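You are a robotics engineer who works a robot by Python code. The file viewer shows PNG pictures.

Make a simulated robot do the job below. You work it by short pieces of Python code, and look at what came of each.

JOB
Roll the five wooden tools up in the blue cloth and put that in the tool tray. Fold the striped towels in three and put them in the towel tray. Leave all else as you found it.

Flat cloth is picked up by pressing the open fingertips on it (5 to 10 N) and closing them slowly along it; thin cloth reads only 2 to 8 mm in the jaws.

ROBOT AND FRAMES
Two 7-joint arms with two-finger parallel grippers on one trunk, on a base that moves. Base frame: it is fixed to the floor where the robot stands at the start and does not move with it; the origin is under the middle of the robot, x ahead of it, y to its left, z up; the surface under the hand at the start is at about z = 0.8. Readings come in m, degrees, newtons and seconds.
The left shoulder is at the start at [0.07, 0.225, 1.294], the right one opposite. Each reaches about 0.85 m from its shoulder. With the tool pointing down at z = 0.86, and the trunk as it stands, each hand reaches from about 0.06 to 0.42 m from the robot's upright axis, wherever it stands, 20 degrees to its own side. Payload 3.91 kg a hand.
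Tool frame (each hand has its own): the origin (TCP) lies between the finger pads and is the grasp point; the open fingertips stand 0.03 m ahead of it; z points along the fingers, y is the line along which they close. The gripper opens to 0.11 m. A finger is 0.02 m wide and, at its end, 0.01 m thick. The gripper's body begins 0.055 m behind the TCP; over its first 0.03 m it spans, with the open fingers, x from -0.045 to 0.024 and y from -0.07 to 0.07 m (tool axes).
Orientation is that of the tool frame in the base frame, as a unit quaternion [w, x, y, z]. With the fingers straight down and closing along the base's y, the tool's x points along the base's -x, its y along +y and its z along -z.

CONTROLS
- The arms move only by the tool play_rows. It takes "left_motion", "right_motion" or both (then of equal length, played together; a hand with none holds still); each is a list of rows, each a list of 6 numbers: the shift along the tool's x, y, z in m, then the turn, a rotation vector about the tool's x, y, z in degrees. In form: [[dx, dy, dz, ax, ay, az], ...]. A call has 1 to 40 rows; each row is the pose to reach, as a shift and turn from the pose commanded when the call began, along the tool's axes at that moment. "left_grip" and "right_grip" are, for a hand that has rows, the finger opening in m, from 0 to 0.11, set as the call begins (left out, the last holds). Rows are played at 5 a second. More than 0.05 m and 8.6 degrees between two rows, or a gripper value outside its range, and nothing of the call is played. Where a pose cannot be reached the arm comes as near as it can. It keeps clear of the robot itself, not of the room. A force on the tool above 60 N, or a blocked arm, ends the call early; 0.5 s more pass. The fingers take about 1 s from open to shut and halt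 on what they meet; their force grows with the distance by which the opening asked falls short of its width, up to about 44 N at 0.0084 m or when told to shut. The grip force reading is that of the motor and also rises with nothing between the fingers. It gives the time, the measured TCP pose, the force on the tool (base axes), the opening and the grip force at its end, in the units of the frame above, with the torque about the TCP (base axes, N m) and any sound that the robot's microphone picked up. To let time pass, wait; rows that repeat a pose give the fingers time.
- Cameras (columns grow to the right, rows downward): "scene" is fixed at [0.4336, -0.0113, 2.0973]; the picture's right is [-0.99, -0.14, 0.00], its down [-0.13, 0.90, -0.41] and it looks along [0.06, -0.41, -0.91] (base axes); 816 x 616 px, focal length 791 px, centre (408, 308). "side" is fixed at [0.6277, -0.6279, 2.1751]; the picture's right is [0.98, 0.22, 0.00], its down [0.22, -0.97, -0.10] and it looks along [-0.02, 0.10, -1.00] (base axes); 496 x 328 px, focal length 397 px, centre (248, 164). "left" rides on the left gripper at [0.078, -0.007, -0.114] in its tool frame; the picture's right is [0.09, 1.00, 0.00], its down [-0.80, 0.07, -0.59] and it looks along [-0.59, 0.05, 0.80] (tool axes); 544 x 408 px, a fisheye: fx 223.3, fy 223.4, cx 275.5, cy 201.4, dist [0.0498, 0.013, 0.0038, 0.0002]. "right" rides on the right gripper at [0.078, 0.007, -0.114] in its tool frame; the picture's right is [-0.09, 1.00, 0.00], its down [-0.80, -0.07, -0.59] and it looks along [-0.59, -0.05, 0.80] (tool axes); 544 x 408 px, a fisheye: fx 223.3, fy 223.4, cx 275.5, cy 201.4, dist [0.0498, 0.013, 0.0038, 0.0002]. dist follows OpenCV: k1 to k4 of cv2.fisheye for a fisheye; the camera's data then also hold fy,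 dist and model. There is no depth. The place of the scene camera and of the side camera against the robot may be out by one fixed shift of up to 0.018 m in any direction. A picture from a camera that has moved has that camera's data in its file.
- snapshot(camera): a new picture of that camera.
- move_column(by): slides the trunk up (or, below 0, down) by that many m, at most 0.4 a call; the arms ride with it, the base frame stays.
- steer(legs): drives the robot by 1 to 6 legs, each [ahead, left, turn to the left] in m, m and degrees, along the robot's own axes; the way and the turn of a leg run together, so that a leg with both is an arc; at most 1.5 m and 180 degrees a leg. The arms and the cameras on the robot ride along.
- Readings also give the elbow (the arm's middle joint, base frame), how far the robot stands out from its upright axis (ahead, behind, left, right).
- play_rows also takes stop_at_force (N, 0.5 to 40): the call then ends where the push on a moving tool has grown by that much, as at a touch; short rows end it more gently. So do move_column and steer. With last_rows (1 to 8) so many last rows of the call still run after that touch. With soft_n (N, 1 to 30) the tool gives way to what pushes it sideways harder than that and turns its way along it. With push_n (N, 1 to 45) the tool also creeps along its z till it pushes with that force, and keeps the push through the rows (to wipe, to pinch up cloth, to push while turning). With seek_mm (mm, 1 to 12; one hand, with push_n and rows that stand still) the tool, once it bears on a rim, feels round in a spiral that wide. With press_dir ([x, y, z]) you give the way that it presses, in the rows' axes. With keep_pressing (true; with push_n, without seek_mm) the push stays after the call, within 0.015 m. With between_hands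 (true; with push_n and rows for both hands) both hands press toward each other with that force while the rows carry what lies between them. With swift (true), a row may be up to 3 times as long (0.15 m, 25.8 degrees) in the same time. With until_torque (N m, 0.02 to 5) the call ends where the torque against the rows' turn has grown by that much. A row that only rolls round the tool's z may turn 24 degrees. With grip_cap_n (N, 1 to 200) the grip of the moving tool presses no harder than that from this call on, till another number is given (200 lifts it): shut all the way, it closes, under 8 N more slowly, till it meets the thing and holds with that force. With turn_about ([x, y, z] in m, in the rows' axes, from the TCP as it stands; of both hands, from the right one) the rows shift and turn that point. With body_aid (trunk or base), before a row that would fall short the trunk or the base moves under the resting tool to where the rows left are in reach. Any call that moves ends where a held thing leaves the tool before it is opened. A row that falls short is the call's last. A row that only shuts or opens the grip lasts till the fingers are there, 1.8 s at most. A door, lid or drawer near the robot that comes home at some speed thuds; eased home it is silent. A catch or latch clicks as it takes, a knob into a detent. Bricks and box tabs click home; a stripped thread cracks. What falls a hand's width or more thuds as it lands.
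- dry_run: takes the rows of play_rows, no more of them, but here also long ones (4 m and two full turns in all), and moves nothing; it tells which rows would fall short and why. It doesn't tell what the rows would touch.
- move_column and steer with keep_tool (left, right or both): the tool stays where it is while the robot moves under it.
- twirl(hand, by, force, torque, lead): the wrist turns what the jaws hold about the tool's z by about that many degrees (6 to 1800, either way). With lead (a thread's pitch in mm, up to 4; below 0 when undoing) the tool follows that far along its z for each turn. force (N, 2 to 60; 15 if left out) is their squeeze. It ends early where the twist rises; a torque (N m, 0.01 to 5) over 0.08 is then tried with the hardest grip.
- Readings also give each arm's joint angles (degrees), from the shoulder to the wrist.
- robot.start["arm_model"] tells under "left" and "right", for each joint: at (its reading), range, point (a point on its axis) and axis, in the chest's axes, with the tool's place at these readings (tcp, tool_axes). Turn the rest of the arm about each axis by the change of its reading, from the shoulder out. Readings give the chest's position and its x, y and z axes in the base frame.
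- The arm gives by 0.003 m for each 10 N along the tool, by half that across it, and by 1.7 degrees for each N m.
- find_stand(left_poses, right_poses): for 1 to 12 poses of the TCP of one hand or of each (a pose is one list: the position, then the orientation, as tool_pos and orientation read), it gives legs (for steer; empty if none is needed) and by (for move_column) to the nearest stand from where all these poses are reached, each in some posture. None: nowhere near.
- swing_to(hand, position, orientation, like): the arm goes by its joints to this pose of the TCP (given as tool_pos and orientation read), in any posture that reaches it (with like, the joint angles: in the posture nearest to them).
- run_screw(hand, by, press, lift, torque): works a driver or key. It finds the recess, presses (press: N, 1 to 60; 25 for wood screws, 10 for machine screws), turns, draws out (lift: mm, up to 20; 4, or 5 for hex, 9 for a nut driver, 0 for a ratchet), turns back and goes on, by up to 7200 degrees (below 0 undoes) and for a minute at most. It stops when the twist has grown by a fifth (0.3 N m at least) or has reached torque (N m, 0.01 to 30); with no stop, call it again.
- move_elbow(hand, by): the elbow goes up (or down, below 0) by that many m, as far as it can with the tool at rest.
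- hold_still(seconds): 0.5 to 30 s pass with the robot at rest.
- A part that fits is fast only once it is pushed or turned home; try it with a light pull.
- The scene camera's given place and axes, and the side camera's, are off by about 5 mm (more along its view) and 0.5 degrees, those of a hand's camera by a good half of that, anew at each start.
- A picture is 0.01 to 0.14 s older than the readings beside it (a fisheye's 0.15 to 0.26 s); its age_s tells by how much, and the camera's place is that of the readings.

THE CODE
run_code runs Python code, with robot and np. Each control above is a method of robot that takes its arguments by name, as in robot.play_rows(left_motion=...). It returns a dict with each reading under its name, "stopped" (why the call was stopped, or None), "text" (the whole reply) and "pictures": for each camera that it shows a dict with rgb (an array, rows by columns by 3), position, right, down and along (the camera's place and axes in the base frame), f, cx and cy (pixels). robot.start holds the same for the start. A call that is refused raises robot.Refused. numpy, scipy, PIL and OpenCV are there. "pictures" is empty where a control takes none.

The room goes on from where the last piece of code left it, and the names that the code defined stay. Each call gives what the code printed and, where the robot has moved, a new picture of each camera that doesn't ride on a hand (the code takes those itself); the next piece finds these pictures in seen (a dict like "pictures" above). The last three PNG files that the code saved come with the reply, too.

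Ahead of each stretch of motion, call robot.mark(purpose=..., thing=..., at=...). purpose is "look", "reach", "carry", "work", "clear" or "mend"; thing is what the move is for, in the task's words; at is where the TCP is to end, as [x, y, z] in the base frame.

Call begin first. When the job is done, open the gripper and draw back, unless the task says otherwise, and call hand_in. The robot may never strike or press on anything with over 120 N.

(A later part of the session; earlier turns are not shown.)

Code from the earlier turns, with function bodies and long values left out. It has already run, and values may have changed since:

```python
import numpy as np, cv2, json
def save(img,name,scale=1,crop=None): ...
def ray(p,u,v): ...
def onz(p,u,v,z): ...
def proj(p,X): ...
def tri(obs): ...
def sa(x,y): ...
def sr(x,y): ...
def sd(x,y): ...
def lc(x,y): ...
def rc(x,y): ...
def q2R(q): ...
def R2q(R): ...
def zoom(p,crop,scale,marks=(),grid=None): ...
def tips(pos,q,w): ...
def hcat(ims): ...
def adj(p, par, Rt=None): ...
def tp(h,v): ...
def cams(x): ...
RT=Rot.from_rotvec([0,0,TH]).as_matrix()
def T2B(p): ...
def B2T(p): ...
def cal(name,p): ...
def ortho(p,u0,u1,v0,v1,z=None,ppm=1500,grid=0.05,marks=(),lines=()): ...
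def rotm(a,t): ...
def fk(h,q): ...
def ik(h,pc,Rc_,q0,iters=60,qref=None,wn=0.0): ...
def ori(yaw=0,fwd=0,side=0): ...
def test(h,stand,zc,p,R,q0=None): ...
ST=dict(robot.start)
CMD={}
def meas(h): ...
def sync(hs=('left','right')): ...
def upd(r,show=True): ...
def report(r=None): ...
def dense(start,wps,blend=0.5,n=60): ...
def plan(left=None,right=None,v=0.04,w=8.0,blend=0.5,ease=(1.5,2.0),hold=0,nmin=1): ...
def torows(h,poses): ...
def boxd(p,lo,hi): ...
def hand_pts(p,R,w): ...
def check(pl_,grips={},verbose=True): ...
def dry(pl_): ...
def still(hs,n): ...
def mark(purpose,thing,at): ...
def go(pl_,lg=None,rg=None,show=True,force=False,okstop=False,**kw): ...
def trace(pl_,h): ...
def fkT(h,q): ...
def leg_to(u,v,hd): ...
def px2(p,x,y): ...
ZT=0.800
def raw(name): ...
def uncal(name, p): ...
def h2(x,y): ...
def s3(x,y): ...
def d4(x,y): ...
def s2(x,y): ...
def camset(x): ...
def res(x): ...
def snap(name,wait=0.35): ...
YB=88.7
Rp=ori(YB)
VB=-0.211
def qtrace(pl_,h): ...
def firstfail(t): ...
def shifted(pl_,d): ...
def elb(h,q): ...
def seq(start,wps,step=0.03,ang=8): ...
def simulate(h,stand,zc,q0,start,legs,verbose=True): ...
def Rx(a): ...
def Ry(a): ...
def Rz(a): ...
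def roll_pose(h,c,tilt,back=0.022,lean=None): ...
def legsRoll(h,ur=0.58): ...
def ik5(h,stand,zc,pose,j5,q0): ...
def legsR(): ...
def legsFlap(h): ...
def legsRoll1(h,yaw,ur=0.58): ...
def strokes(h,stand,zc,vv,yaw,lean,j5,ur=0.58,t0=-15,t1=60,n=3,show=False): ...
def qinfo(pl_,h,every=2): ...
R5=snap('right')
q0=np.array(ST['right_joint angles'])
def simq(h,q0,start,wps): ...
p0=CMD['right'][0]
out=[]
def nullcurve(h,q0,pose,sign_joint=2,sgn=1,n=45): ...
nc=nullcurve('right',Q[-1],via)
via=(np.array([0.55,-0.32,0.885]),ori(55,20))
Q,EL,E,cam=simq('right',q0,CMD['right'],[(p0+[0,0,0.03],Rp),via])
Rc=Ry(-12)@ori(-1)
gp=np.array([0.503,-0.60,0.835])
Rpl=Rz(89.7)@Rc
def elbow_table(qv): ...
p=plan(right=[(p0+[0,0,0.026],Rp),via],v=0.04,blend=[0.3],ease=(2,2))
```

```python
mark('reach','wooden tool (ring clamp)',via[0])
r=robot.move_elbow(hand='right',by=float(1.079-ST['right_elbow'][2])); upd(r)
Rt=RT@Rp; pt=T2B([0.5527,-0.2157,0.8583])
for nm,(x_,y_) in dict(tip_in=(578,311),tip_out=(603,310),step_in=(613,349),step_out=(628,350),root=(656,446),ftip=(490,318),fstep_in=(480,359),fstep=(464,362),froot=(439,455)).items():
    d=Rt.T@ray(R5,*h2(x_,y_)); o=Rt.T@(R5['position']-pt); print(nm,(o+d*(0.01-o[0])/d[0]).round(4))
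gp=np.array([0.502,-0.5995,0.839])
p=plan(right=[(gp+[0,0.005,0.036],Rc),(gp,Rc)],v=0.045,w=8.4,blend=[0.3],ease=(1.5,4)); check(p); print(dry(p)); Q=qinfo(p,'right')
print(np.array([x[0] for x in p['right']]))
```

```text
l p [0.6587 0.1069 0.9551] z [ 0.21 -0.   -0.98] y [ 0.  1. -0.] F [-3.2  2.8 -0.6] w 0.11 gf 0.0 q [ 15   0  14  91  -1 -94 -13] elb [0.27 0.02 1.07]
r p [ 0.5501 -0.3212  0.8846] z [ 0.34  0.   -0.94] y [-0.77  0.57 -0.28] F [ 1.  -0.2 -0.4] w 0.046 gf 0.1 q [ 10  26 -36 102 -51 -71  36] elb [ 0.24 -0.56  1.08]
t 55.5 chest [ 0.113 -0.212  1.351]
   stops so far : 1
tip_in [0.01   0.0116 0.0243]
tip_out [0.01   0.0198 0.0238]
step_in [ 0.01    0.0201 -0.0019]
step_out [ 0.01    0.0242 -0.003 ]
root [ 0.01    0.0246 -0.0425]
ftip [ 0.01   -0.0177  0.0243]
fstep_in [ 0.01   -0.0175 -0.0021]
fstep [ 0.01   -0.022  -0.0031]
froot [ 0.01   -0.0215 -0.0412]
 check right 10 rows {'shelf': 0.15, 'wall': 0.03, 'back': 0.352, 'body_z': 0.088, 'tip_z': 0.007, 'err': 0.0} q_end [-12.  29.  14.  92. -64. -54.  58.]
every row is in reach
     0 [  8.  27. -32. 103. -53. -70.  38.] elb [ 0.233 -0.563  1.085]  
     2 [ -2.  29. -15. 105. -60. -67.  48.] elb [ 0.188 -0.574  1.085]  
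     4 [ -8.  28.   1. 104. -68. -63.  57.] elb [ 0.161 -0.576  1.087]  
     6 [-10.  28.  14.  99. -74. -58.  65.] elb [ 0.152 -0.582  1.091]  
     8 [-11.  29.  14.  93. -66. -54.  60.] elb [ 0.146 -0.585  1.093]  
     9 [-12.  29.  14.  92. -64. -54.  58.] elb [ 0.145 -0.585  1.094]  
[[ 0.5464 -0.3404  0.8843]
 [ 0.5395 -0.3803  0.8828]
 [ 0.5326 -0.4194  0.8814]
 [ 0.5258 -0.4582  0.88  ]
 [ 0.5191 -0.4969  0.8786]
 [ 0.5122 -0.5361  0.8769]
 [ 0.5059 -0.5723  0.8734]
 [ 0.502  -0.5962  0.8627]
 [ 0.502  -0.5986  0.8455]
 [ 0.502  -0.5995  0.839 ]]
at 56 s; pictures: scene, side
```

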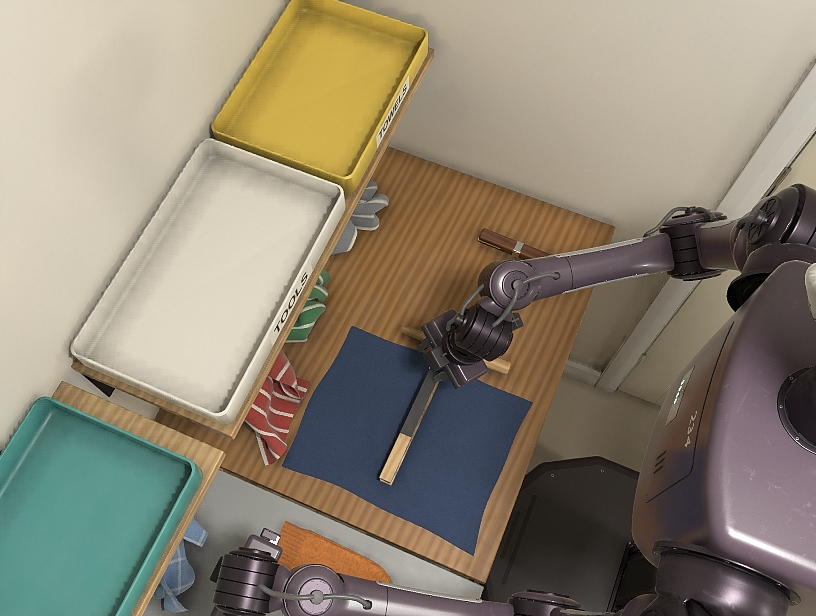

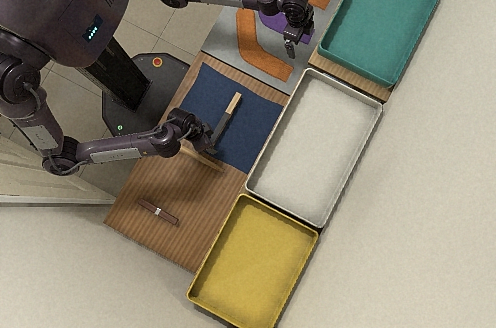

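```python
mark('reach','wooden tool (ring clamp)',gp)
go(p)
R5=snap('right'); p_,R_=meas('right')
ortho(R5,0.40,0.62,-0.70,-0.50,z=ZT+0.022,ppm=3500,grid=0.02,marks=[p_]).save('r.png')
ortho(snap('scene'),0.35,0.8,-0.45,-0.03,z=ZT+0.034,ppm=2000).save('a.png')
```

```text
l p [0.6584 0.1062 0.9555] z [ 0.21 -0.   -0.98] y [ 0.  1. -0.] F [-1.5  2.2  0.6] w 0.11 gf 0.0 q [ 15   0  14  91  -1 -94 -13] elb [0.27 0.02 1.07]
r p [ 0.5022 -0.6004  0.8385] z [ 0.21  0.   -0.98] y [0.01 1.   0.  ] F [-0.9  1.3  0.9] w 0.046 gf 0.1 q [-12  27  16  93 -65 -56  56] elb [ 0.14 -0.58  1.09]
t 58.4 chest [ 0.113 -0.214  1.351]
   right joints allow a turn about the tool's z of : [170.0, -270.0]
   stops so far : 1
at 58 s; pictures: scene, side, r.png, a.png
```

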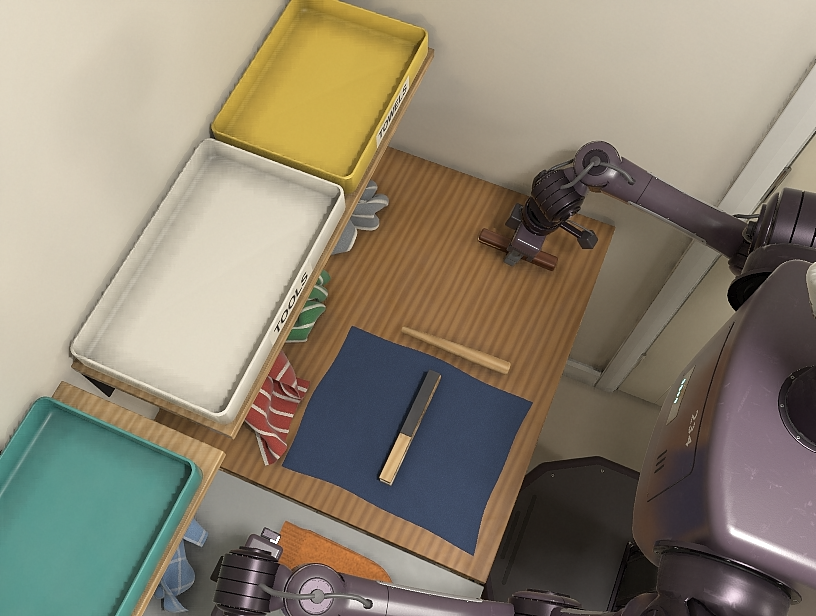

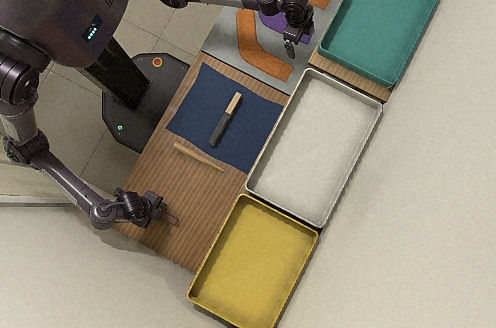

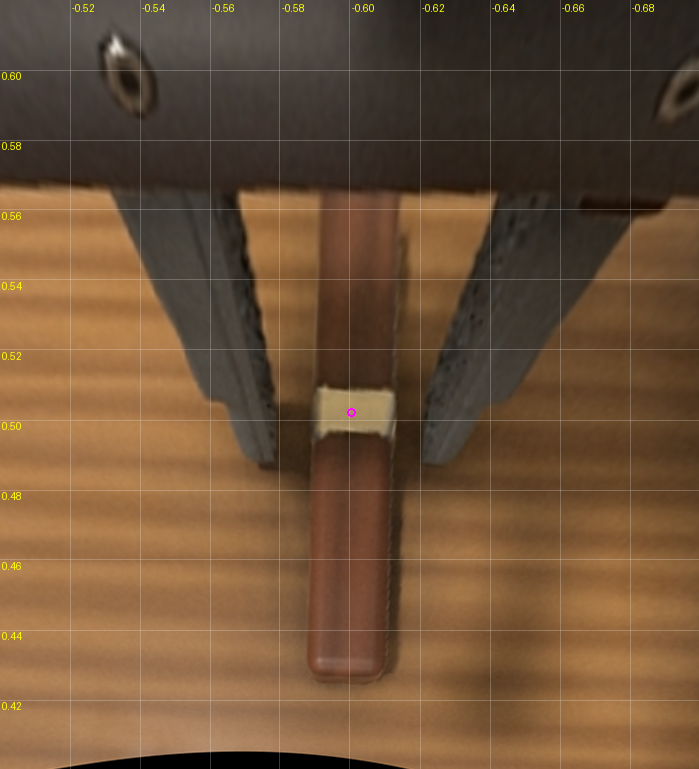

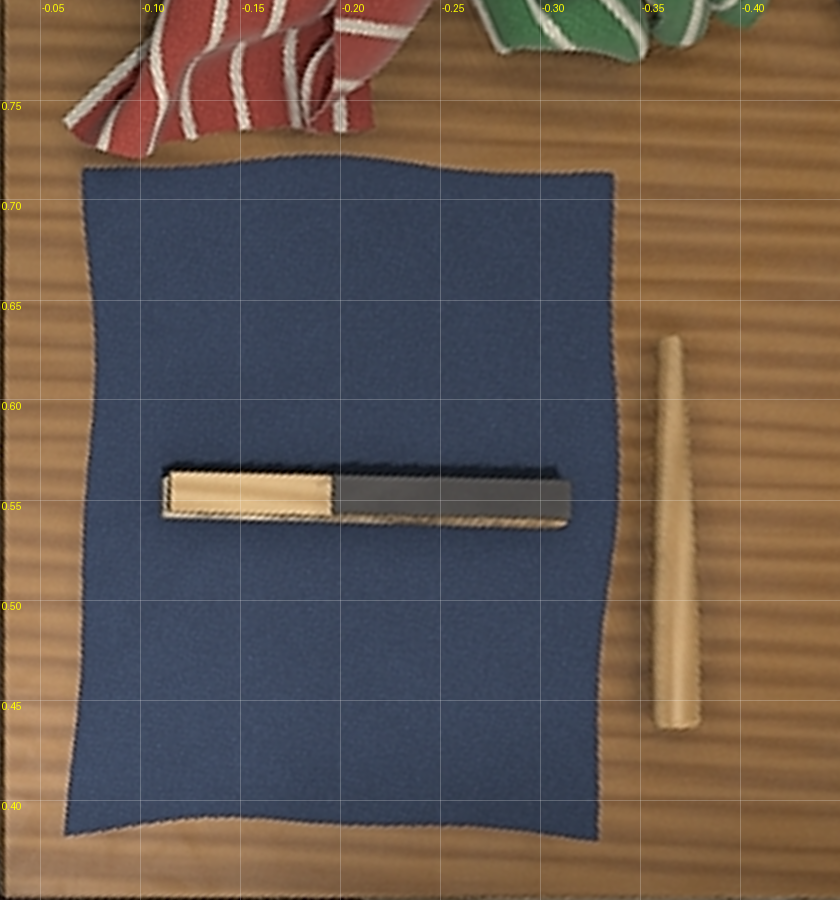

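```python
go(still(['right'],1),rg=0.0,show=False); print(ST['right_gripper_width'],ST['right_finger_force'])
p0,R0_=CMD['right']; Rpl=Rz(YB+1)@R0_; pp=np.array([0.5875,-0.213,0.8428])
p=plan(right=[(p0+[0.003,0.008,0.04],R0_),(pp+[0.004,-0.005,0.045],Rpl),(pp,Rpl)],v=0.045,w=8.4,blend=[0.3,0.2],ease=(2,5)); check(p); print(dry(p)); Q=qinfo(p,'right',3)
print(np.array([np.r_[x[0],np.degrees(np.arctan2(-x[1][0,1],x[1][1,1]))] for x in p['right']]))
assert Q[:,1].min()>-7
mark('carry','wooden tool (ring clamp)',pp)
go(p)
R5=snap('right'); save(R5['rgb'],'r.png',2)
```

```text
0.0229 43.9
 check right 16 rows {'shelf': 0.061, 'wall': 0.032, 'back': 0.296, 'body_z': 0.091, 'tip_z': 0.011, 'err': 0.0} q_end [ 34.   7. -43.  60. -70. -50.  16.]
every row is in reach
     0 [-10.  26.  17.  94. -70. -57.  60.] elb [ 0.148 -0.574  1.086]  
     3 [ -2.  23.   7.  97. -83. -61.  61.] elb [ 0.187 -0.557  1.076]  
     6 [  9.  24. -12.  93. -84. -58.  55.] elb [ 0.242 -0.557  1.084]  
     9 [ 24.  19. -30.  83. -84. -54.  43.] elb [ 0.31  -0.525  1.097]  
     12 [ 36.   8. -40.  65. -80. -52.  25.] elb [ 0.365 -0.463  1.117]  
     15 [ 34.   7. -43.  60. -70. -50.  16.] elb [ 0.359 -0.459  1.112]  
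[[ 0.5032 -0.5964  0.8547 -0.9782]
 [ 0.5092 -0.5731  0.8753  3.2499]
 [ 0.5175 -0.5375  0.8792 11.2252]
 [ 0.5253 -0.5037  0.8809 19.2005]
 [ 0.5329 -0.4712  0.8818 27.1759]
 [ 0.5403 -0.4393  0.8826 35.1513]
 [ 0.5476 -0.4077  0.8833 43.1266]
 [ 0.5549 -0.3762  0.8841 51.102 ]
 [ 0.5622 -0.3443  0.8848 59.0774]
 [ 0.5697 -0.3119  0.8856 67.0527]
 [ 0.5775 -0.2786  0.8863 75.0281]
 [ 0.5847 -0.2466  0.8858 82.3654]
 [ 0.5903 -0.2202  0.8819 88.1061]
 [ 0.5892 -0.2151  0.8614 88.7218]
 [ 0.588  -0.2136  0.8479 88.7218]
 [ 0.5875 -0.213   0.8428 88.7218]]
l p [0.6585 0.1075 0.9551] z [ 0.21 -0.   -0.98] y [ 0.  1. -0.] F [1.2 2.4 0. ] w 0.11 gf 0.0 q [ 15   0  15  92  -1 -94 -14] elb [0.27 0.02 1.06]
r p [ 0.5882 -0.2142  0.8435] z [ 0.    0.21 -0.98] y [-1.    0.02  0.  ] F [ 1.5  0.9 -1.9] w 0.0229 gf 44.3 q [ 45  13 -65  64 -68 -33  31] elb [ 0.39 -0.49  1.15]
t 63.9 chest [ 0.114 -0.212  1.35 ]
   right joints allow a turn about the tool's z of : [200.0, -250.0]
   stops so far : 1
at 64 s; pictures: scene, side, r.png
```

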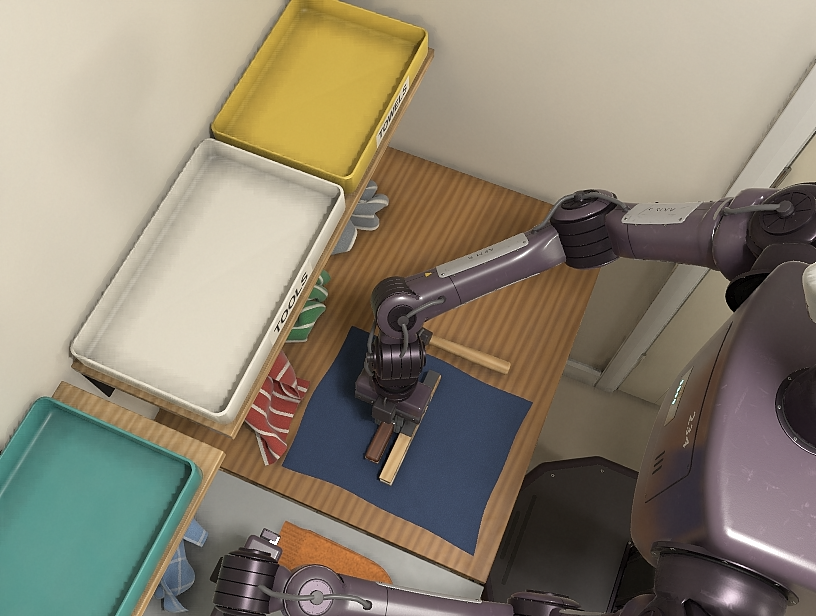

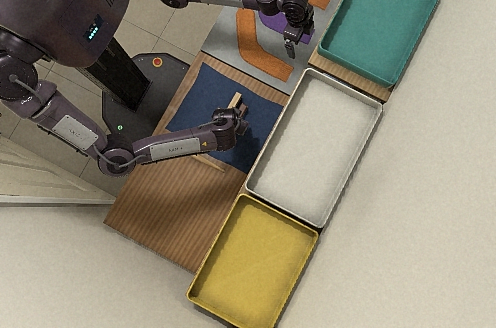

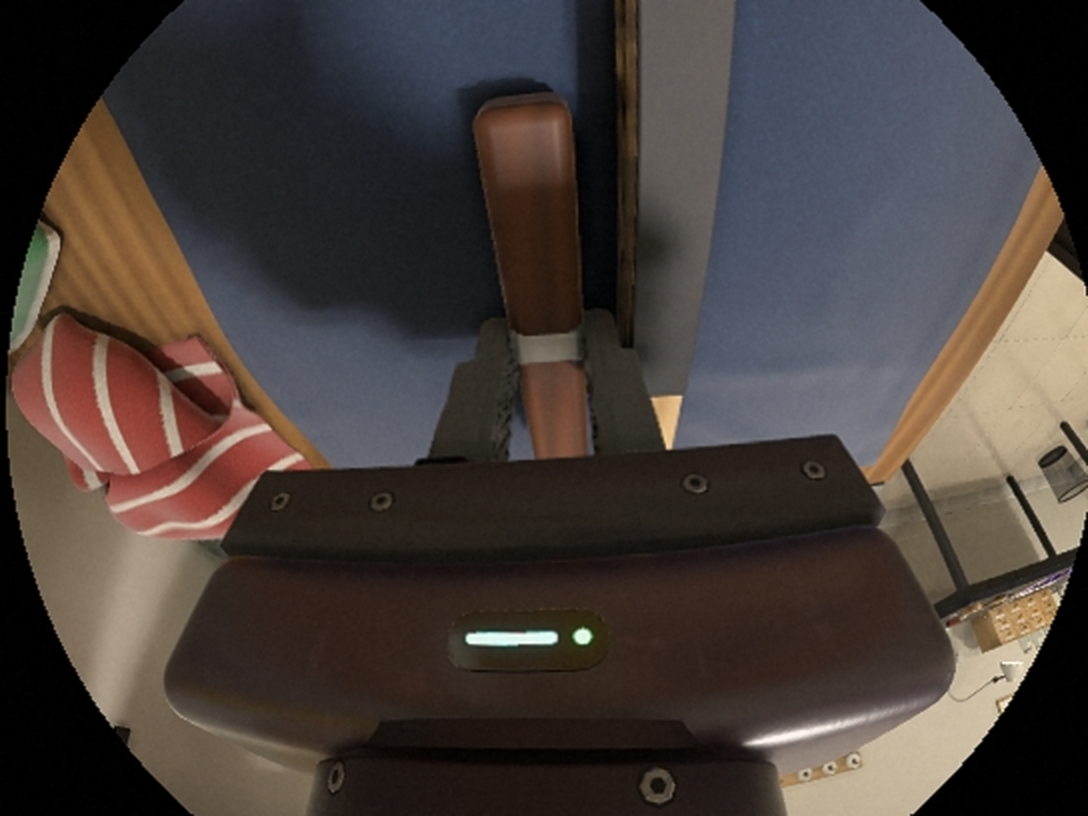

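```python
p0,R0_=CMD['right']; Rc=Rz(1)@ori(0,12); gp=np.array([0.52,-0.3755,0.8345])
p=plan(right=[(p0+[0.001,-0.004,0.04],R0_),(gp+[0,0,0.04],Rc)],v=0.04,w=8.4,blend=[0.15],ease=(2.5,1.5)); p['right']=[CMD['right']]*3+p['right']
check(p); print(dry(p)); Q=qinfo(p,'right',3)
mark('reach','wooden tool (mandrel)',gp)
go(p,rg=0.028)
R5=snap('right'); p_,R_=meas('right')
hcat([ortho(R5,0.42,0.65,-0.44,-0.30,z=ZT+0.012,ppm=3500,grid=0.02,marks=[gp]),ortho(snap('scene'),0.45,0.68,-0.34,-0.08,z=ZT+0.028,ppm=3500,grid=0.02)]).save('r.png')
```

```text
check right 16 rows {'shelf': 0.064, 'wall': 0.062, 'back': 0.299, 'body_z': 0.091, 'tip_z': 0.011, 'err': 0.0} q_end [ 20.  38. -44. 101. -72. -56. 116.]
every row is in reach
     0 [ 45.  13. -65.  62. -68. -33.  31.] elb [ 0.397 -0.483  1.148]  
     3 [ 46.  13. -65.  64. -70. -33.  32.] elb [ 0.398 -0.486  1.151]  
     6 [ 41.  22. -59.  79. -74. -38.  53.] elb [ 0.374 -0.53   1.142]  
     9 [ 33.  29. -54.  90. -72. -45.  76.] elb [ 0.336 -0.566  1.131]  
     12 [ 26.  34. -48.  97. -72. -52.  98.] elb [ 0.302 -0.592  1.126]  
     15 [ 20.  38. -44. 101. -72. -56. 116.] elb [ 0.275 -0.608  1.125]  
l p [0.6585 0.1068 0.9555] z [ 0.21 -0.   -0.98] y [ 0.  1. -0.] F [ 1.1  2.2 -0.8] w 0.11 gf 0.1 q [ 15   0  14  91  -1 -94 -13] elb [0.27 0.02 1.06]
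r p [ 0.52   -0.3771  0.8745] z [ 0.21  0.01 -0.98] y [-0.01  1.    0.  ] F [0.5 1.1 0.4] w 0.0279 gf 0.2 q [ 19  38 -43 102 -73 -57 116] elb [ 0.27 -0.61  1.12]
t 68.2 chest [ 0.113 -0.213  1.35 ]
   right joints allow a turn about the tool's z of : [230.0, -330.0]
   stops so far : 1
at 68 s; pictures: scene, side, r.png
```

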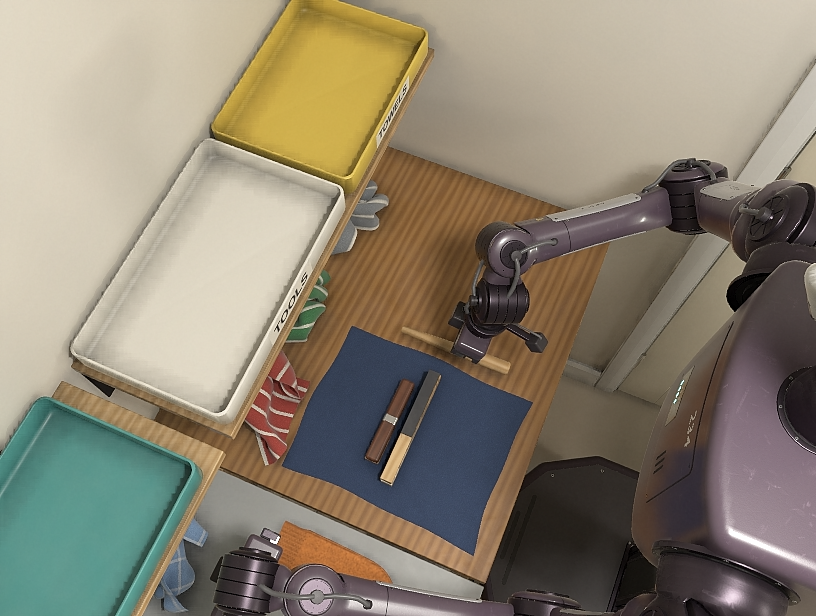

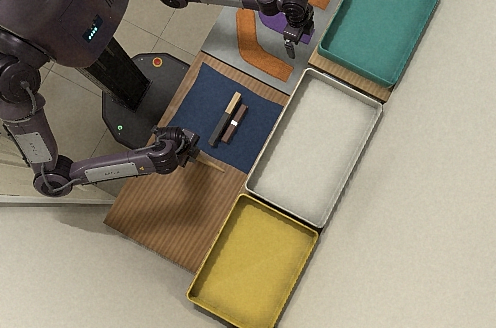

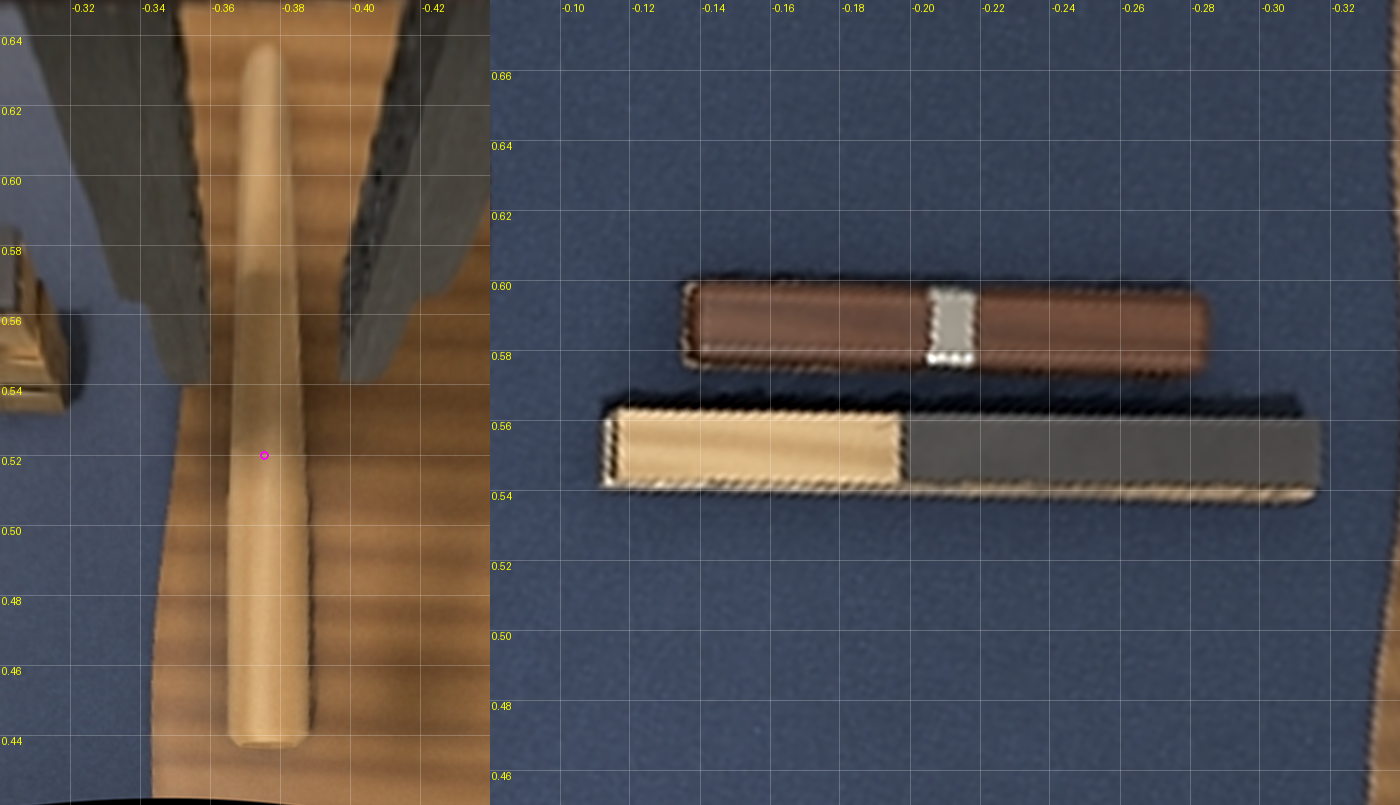

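```python
gp=np.array([0.52,-0.3757,0.8366])
p=plan(right=[(gp,Rc)],v=0.014,ease=(3,2)); mark('reach','wooden tool (mandrel)',gp)
go(p,rg=0.040,show=False)
go(still(['right'],1),rg=0.0); 
assert 0.017<ST['right_gripper_width']<0.026
p0,R0_=CMD['right']; Rpl=Rz(YB-1+0.3)@R0_; pp=np.array([0.5722,-0.2315,0.8688])
p=plan(right=[(p0+[0.0,0.0,0.052],R0_),(pp+[0,-0.003,0.02],Rpl),(pp,Rpl)],v=0.04,w=8.4,blend=[0.2,0.2],ease=(2,4)); check(p); print(dry(p)); Q=qinfo(p,'right',3)
print(np.array([np.r_[x[0],np.degrees(np.arctan2(-x[1][0,1],x[1][1,1]))] for x in p['right']]))
mark('carry','wooden tool (mandrel)',pp)
go(p)
R5=snap('right'); save(R5['rgb'],'r.png',2)
```

```text
l p [0.6585 0.1069 0.9554] z [ 0.21 -0.   -0.98] y [ 0.  1. -0.] F [ 1.   2.  -0.7] w 0.11 gf 0.1 q [ 15   0  14  91  -1 -94 -13] elb [0.27 0.02 1.06]
r p [ 0.5201 -0.3767  0.8366] z [ 0.21  0.   -0.98] y [-0.01  1.    0.  ] F [0.1 1.2 0.1] w 0.0199 gf 44.3 q [ 18  38 -47  97 -60 -55 106] elb [ 0.27 -0.61  1.12]
t 70.5 chest [ 0.113 -0.213  1.35 ]
   left_mean force : [1.59, 1.85, -0.85]
   right_mean force : [0.35, 0.8, 0.36]
   right joints allow a turn about the tool's z of : [200.0, -330.0]
   stops so far : 1
 check right 15 rows {'shelf': 0.078, 'wall': 0.062, 'back': 0.315, 'body_z': 0.1, 'tip_z': 0.02, 'err': 0.0} q_end [ 43.  17. -61.  72. -74. -36.  35.]
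every row is in reach
     0 [ 18.  38. -45.  98. -64. -56. 109.] elb [ 0.269 -0.608  1.122]  
     3 [ 24.  35. -45. 100. -76. -53. 103.] elb [ 0.294 -0.595  1.124]  
     6 [ 30.  31. -50.  94. -75. -47.  80.] elb [ 0.323 -0.576  1.128]  
     9 [ 37.  25. -55.  86. -76. -41.  58.] elb [ 0.355 -0.549  1.136]  
     12 [ 43.  18. -59.  75. -77. -36.  39.] elb [ 0.385 -0.514  1.147]  
     14 [ 43.  17. -61.  72. -74. -36.  35.] elb [ 0.384 -0.508  1.144]  
[[ 0.52   -0.3757  0.8511  1.    ]
 [ 0.5208 -0.3737  0.883   2.1558]
 [ 0.5259 -0.3597  0.888  10.2896]
 [ 0.5308 -0.3464  0.8886 18.4234]
 [ 0.5356 -0.3335  0.8887 26.5573]
 [ 0.5403 -0.3209  0.8887 34.6912]
 [ 0.5449 -0.3084  0.8887 42.8251]
 [ 0.5495 -0.296   0.8887 50.9589]
 [ 0.5541 -0.2835  0.8887 59.0928]
 [ 0.5588 -0.2708  0.8887 67.2267]
 [ 0.5636 -0.2577  0.8887 75.3606]
 [ 0.5681 -0.2454  0.8882 82.681 ]
 [ 0.5715 -0.236   0.8866 87.968 ]
 [ 0.5722 -0.2324  0.8745 89.    ]
 [ 0.5722 -0.2315  0.8688 89.    ]]
l p [0.6584 0.1073 0.9552] z [ 0.21 -0.   -0.98] y [ 0.  1. -0.] F [ 1.3  2.2 -0.2] w 0.11 gf 0.1 q [ 15   0  15  92  -1 -94 -13] elb [0.27 0.02 1.06]
r p [ 0.5731 -0.2317  0.8689] z [ 0.    0.21 -0.98] y [-1.    0.02  0.  ] F [0.8 0.  0.6] w 0.0199 gf 44.4 q [ 45  18 -65  74 -73 -33  37] elb [ 0.39 -0.52  1.15]
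t 73.9 chest [ 0.114 -0.212  1.35 ]
   right joints allow a turn about the tool's z of : [180.0, -260.0]
   stops so far : 1
at 74 s; pictures: scene, side, r.png
```

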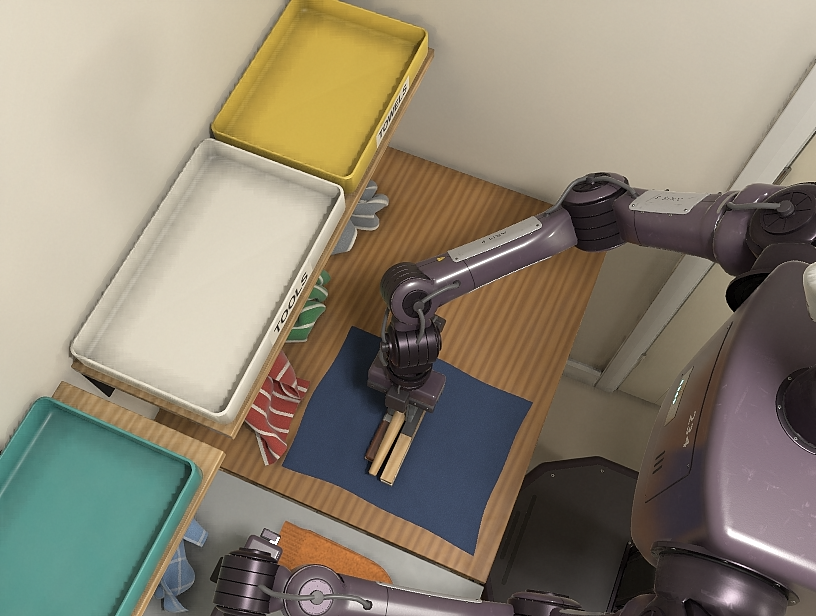

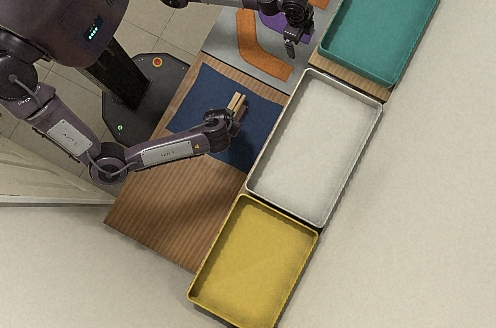

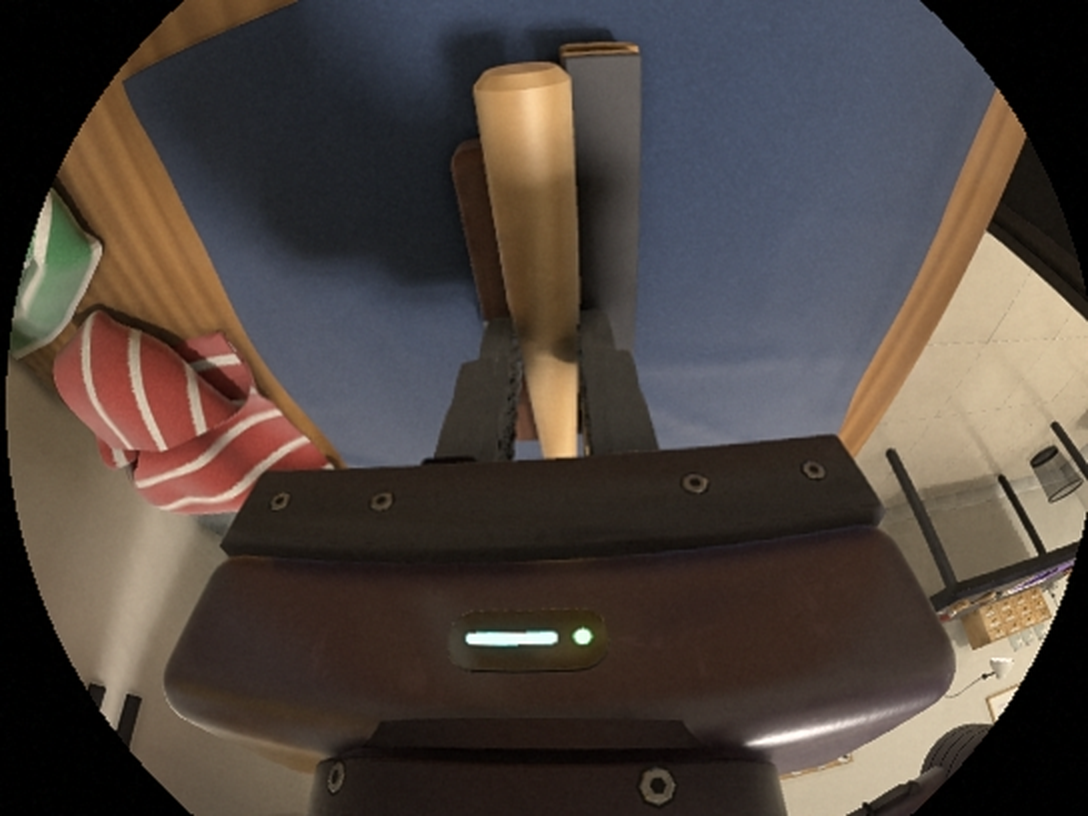

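```python
mark('clear','wooden tool (mandrel)',CMD['right'][0])
go(still(['right'],2),rg=0.027)
R5=snap('right',0.6); save(R5['rgb'],'r.png',2)
save(snap('scene')['rgb'],'a.png',5,(270,310,540,560))
```

```text
l p [0.6585 0.1074 0.9552] z [ 0.21 -0.   -0.98] y [ 0.  1. -0.] F [ 1.2  2.3 -0.2] w 0.11 gf 0.1 q [ 15   0  15  92  -1 -94 -13] elb [0.27 0.02 1.06]
r p [ 0.5723 -0.2318  0.8691] z [ 0.    0.21 -0.98] y [-1.    0.02  0.  ] F [ 0.5 -0.6  0.9] w 0.0268 gf 0.1 q [ 45  18 -65  74 -73 -33  38] elb [ 0.39 -0.52  1.15]
t 74.9 chest [ 0.114 -0.212  1.35 ]
   left_mean force : [1.69, 1.86, -0.18]
   right_mean force : [0.45, -0.46, 0.7]
   right joints allow a turn about the tool's z of : [180.0, -260.0]
   stops so far : 1
at 75 s; pictures: scene, side, r.png, a.png
```

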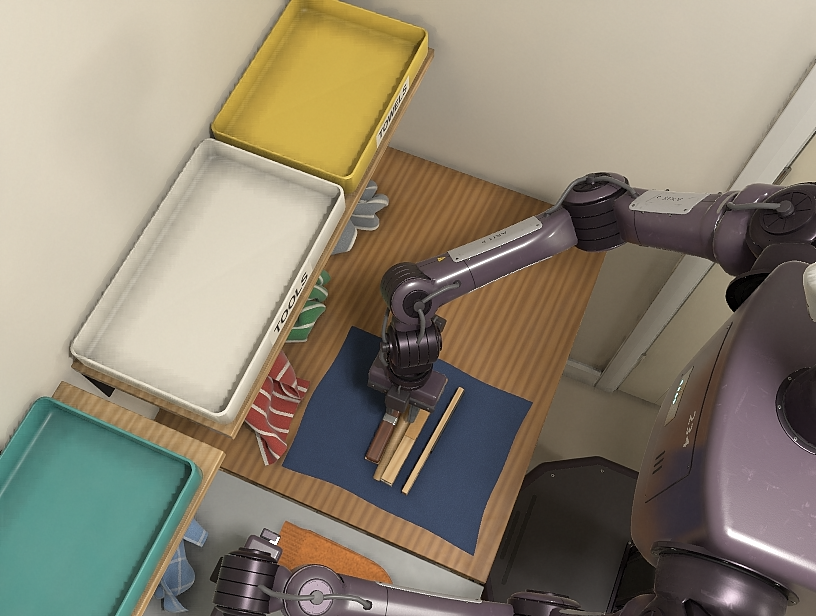

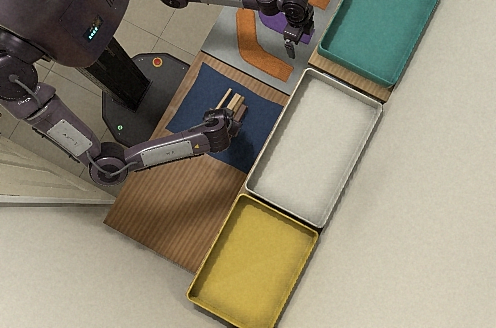

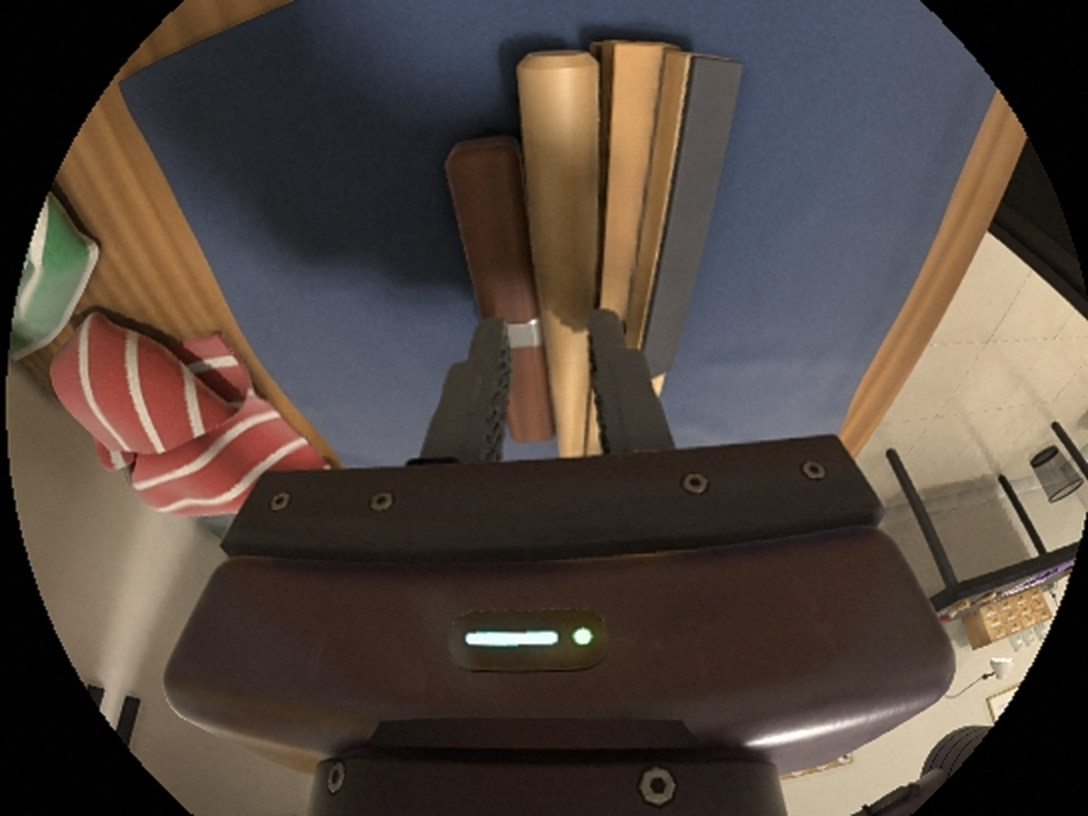

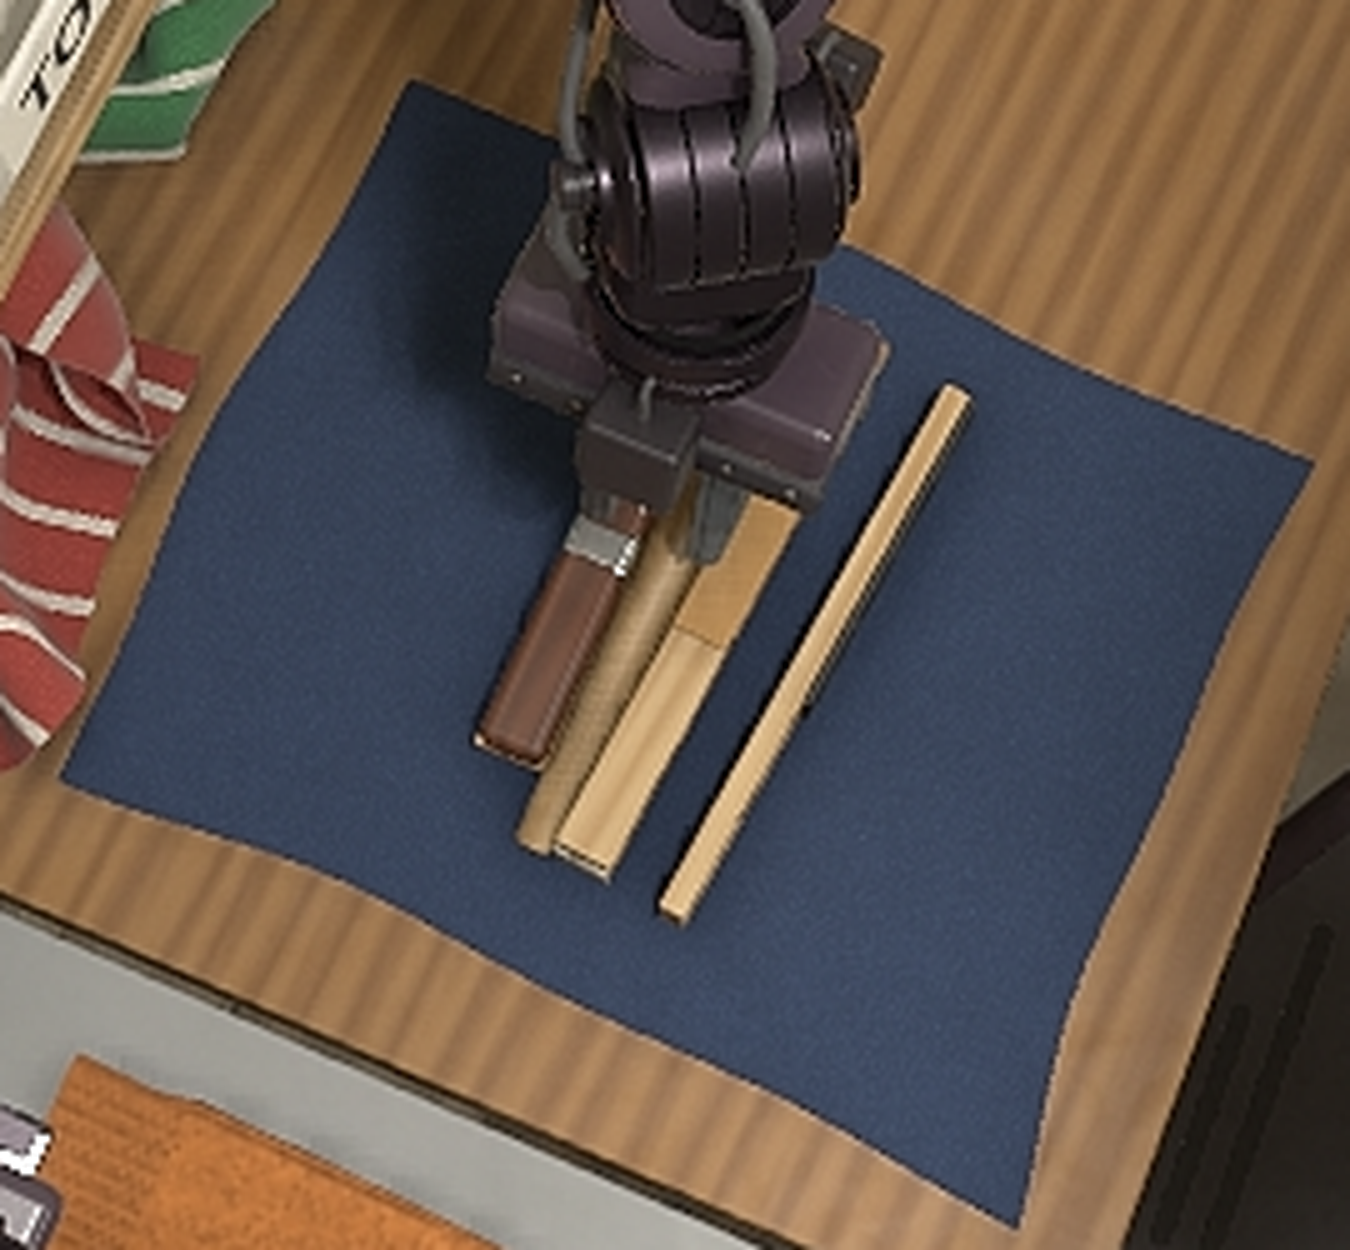

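```python
R5=snap('right',0.6); save(R5['rgb'],'r.png',2); S5=snap('scene'); D5=snap('side')
hcat([ortho(R5,0.48,0.64,-0.34,-0.16,z=ZT+0.022,ppm=3500,grid=0.02),ortho(S5,0.48,0.64,-0.34,-0.08,z=ZT+0.022,ppm=3500,grid=0.02)]).save('a.png')
```

```text
at 75 s; pictures: r.png, a.png
```

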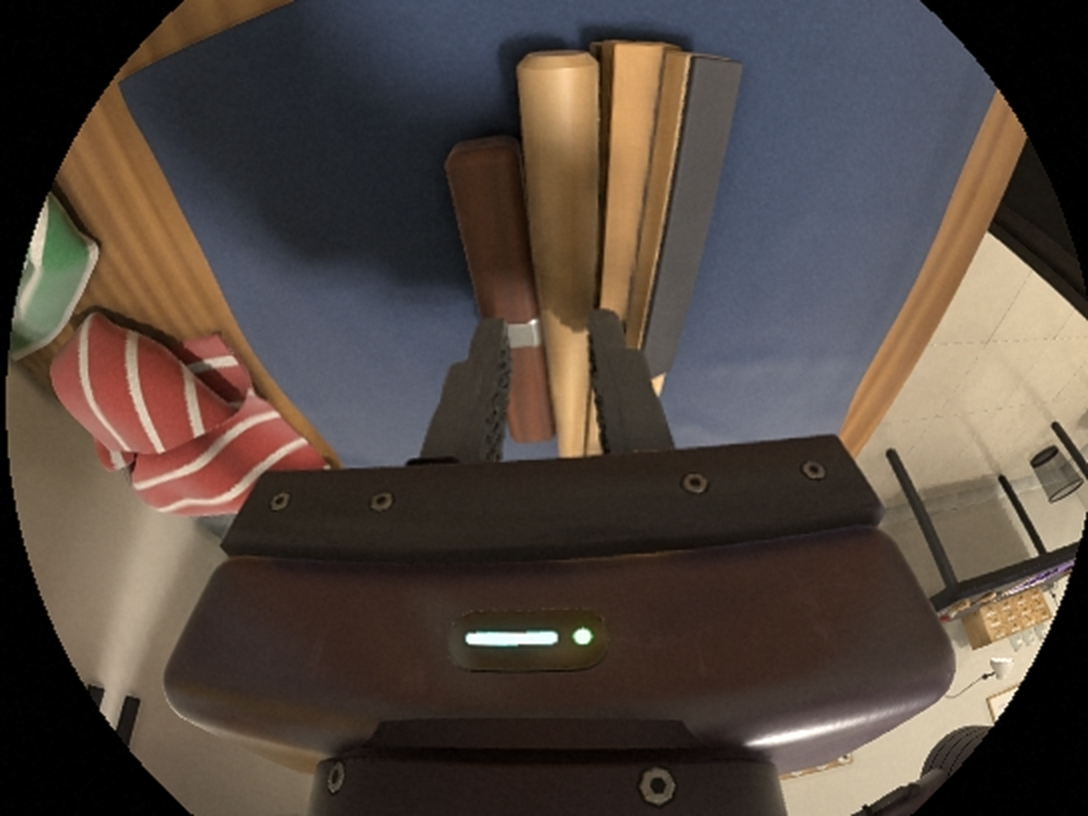

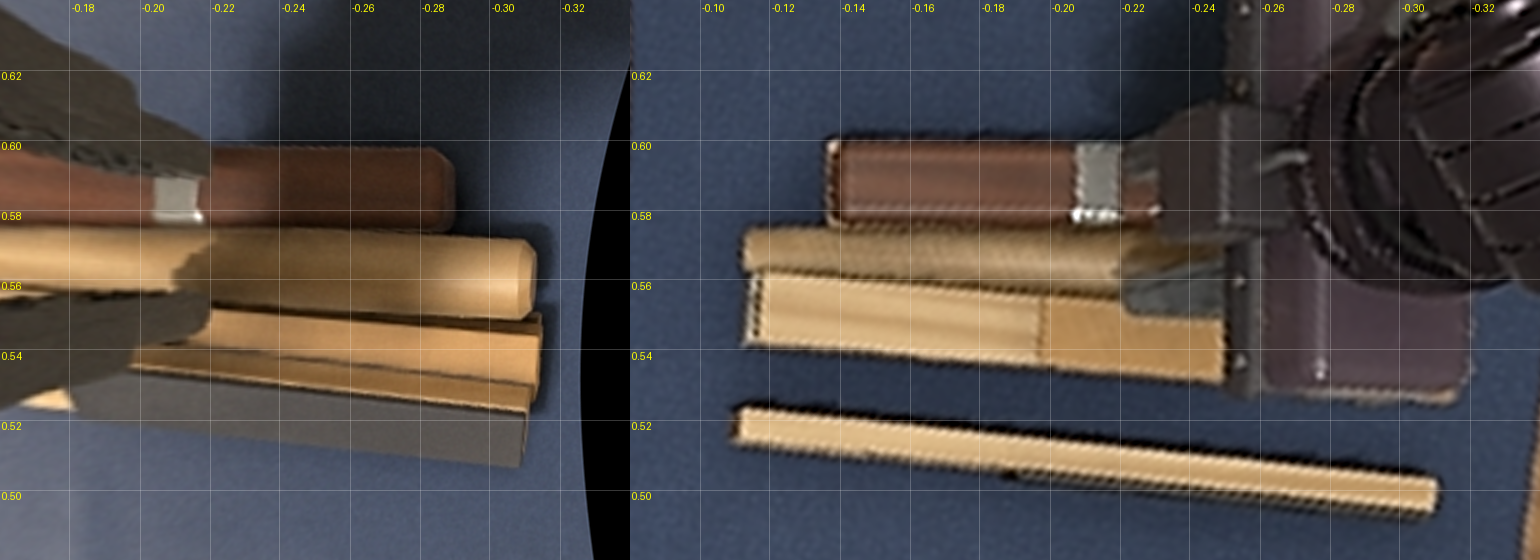

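```python
p0,R0_=CMD['right']; Rg=Rz(84.3-90)@ori(90,0,12); gp=np.array([0.5085,-0.2165,0.844])
p=plan(right=[(p0+[-0.004,0,0.006],R0_),(gp+[0.002,-0.003,0.028],Rg),(gp,Rg)],v=0.025,blend=[0.4,0.3],ease=(2,3)); check(p,{'right':0.022}); Q=qinfo(p,'right',3)
print(np.array([x[0] for x in p['right']]))
mark('mend','wooden tool (black stick)',gp)
go(p,rg=0.022)
R5=snap('right'); save(R5['rgb'],'r.png',2); S5=snap('scene')
ortho(S5,0.48,0.64,-0.34,-0.08,z=ZT+0.022,ppm=3500,grid=0.02).save('a.png')
```

```text
check right 6 rows {'shelf': 0.084, 'wall': 0.141, 'back': 0.322, 'body_z': 0.093, 'tip_z': 0.013, 'err': 0.0} q_end [ 38.  21. -67.  83. -68. -39.  45.]
     0 [ 45.  19. -65.  75. -73. -33.  39.] elb [ 0.39  -0.516  1.152]  
     3 [ 38.  22. -66.  86. -71. -39.  48.] elb [ 0.363 -0.529  1.132]  
     5 [ 38.  21. -67.  83. -68. -39.  45.] elb [ 0.36  -0.526  1.129]  
[[ 0.5657 -0.2309  0.8737]
 [ 0.5458 -0.2268  0.8737]
 [ 0.523  -0.2221  0.8724]
 [ 0.5097 -0.2183  0.8609]
 [ 0.5088 -0.217   0.8486]
 [ 0.5085 -0.2165  0.844 ]]
l p [0.6584 0.1074 0.9551] z [ 0.21 -0.   -0.98] y [ 0.  1. -0.] F [1.2 4.3 0.2] w 0.11 gf 0.1 q [ 15   0  14  91  -1 -94 -13] elb [0.27 0.02 1.06]
r p [ 0.5093 -0.2176  0.844 ] z [ 0.02  0.21 -0.98] y [-0.99  0.1   0.  ] F [1.9 1.3 0.4] w 0.0219 gf 0.0 q [ 38  21 -67  84 -68 -39  45] elb [ 0.36 -0.53  1.13]
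t 77.2 chest [ 0.114 -0.212  1.35 ]
   right joints allow a turn about the tool's z of : [230.0, -260.0]
   stops so far : 1
at 77 s; pictures: scene, side, r.png, a.png
```

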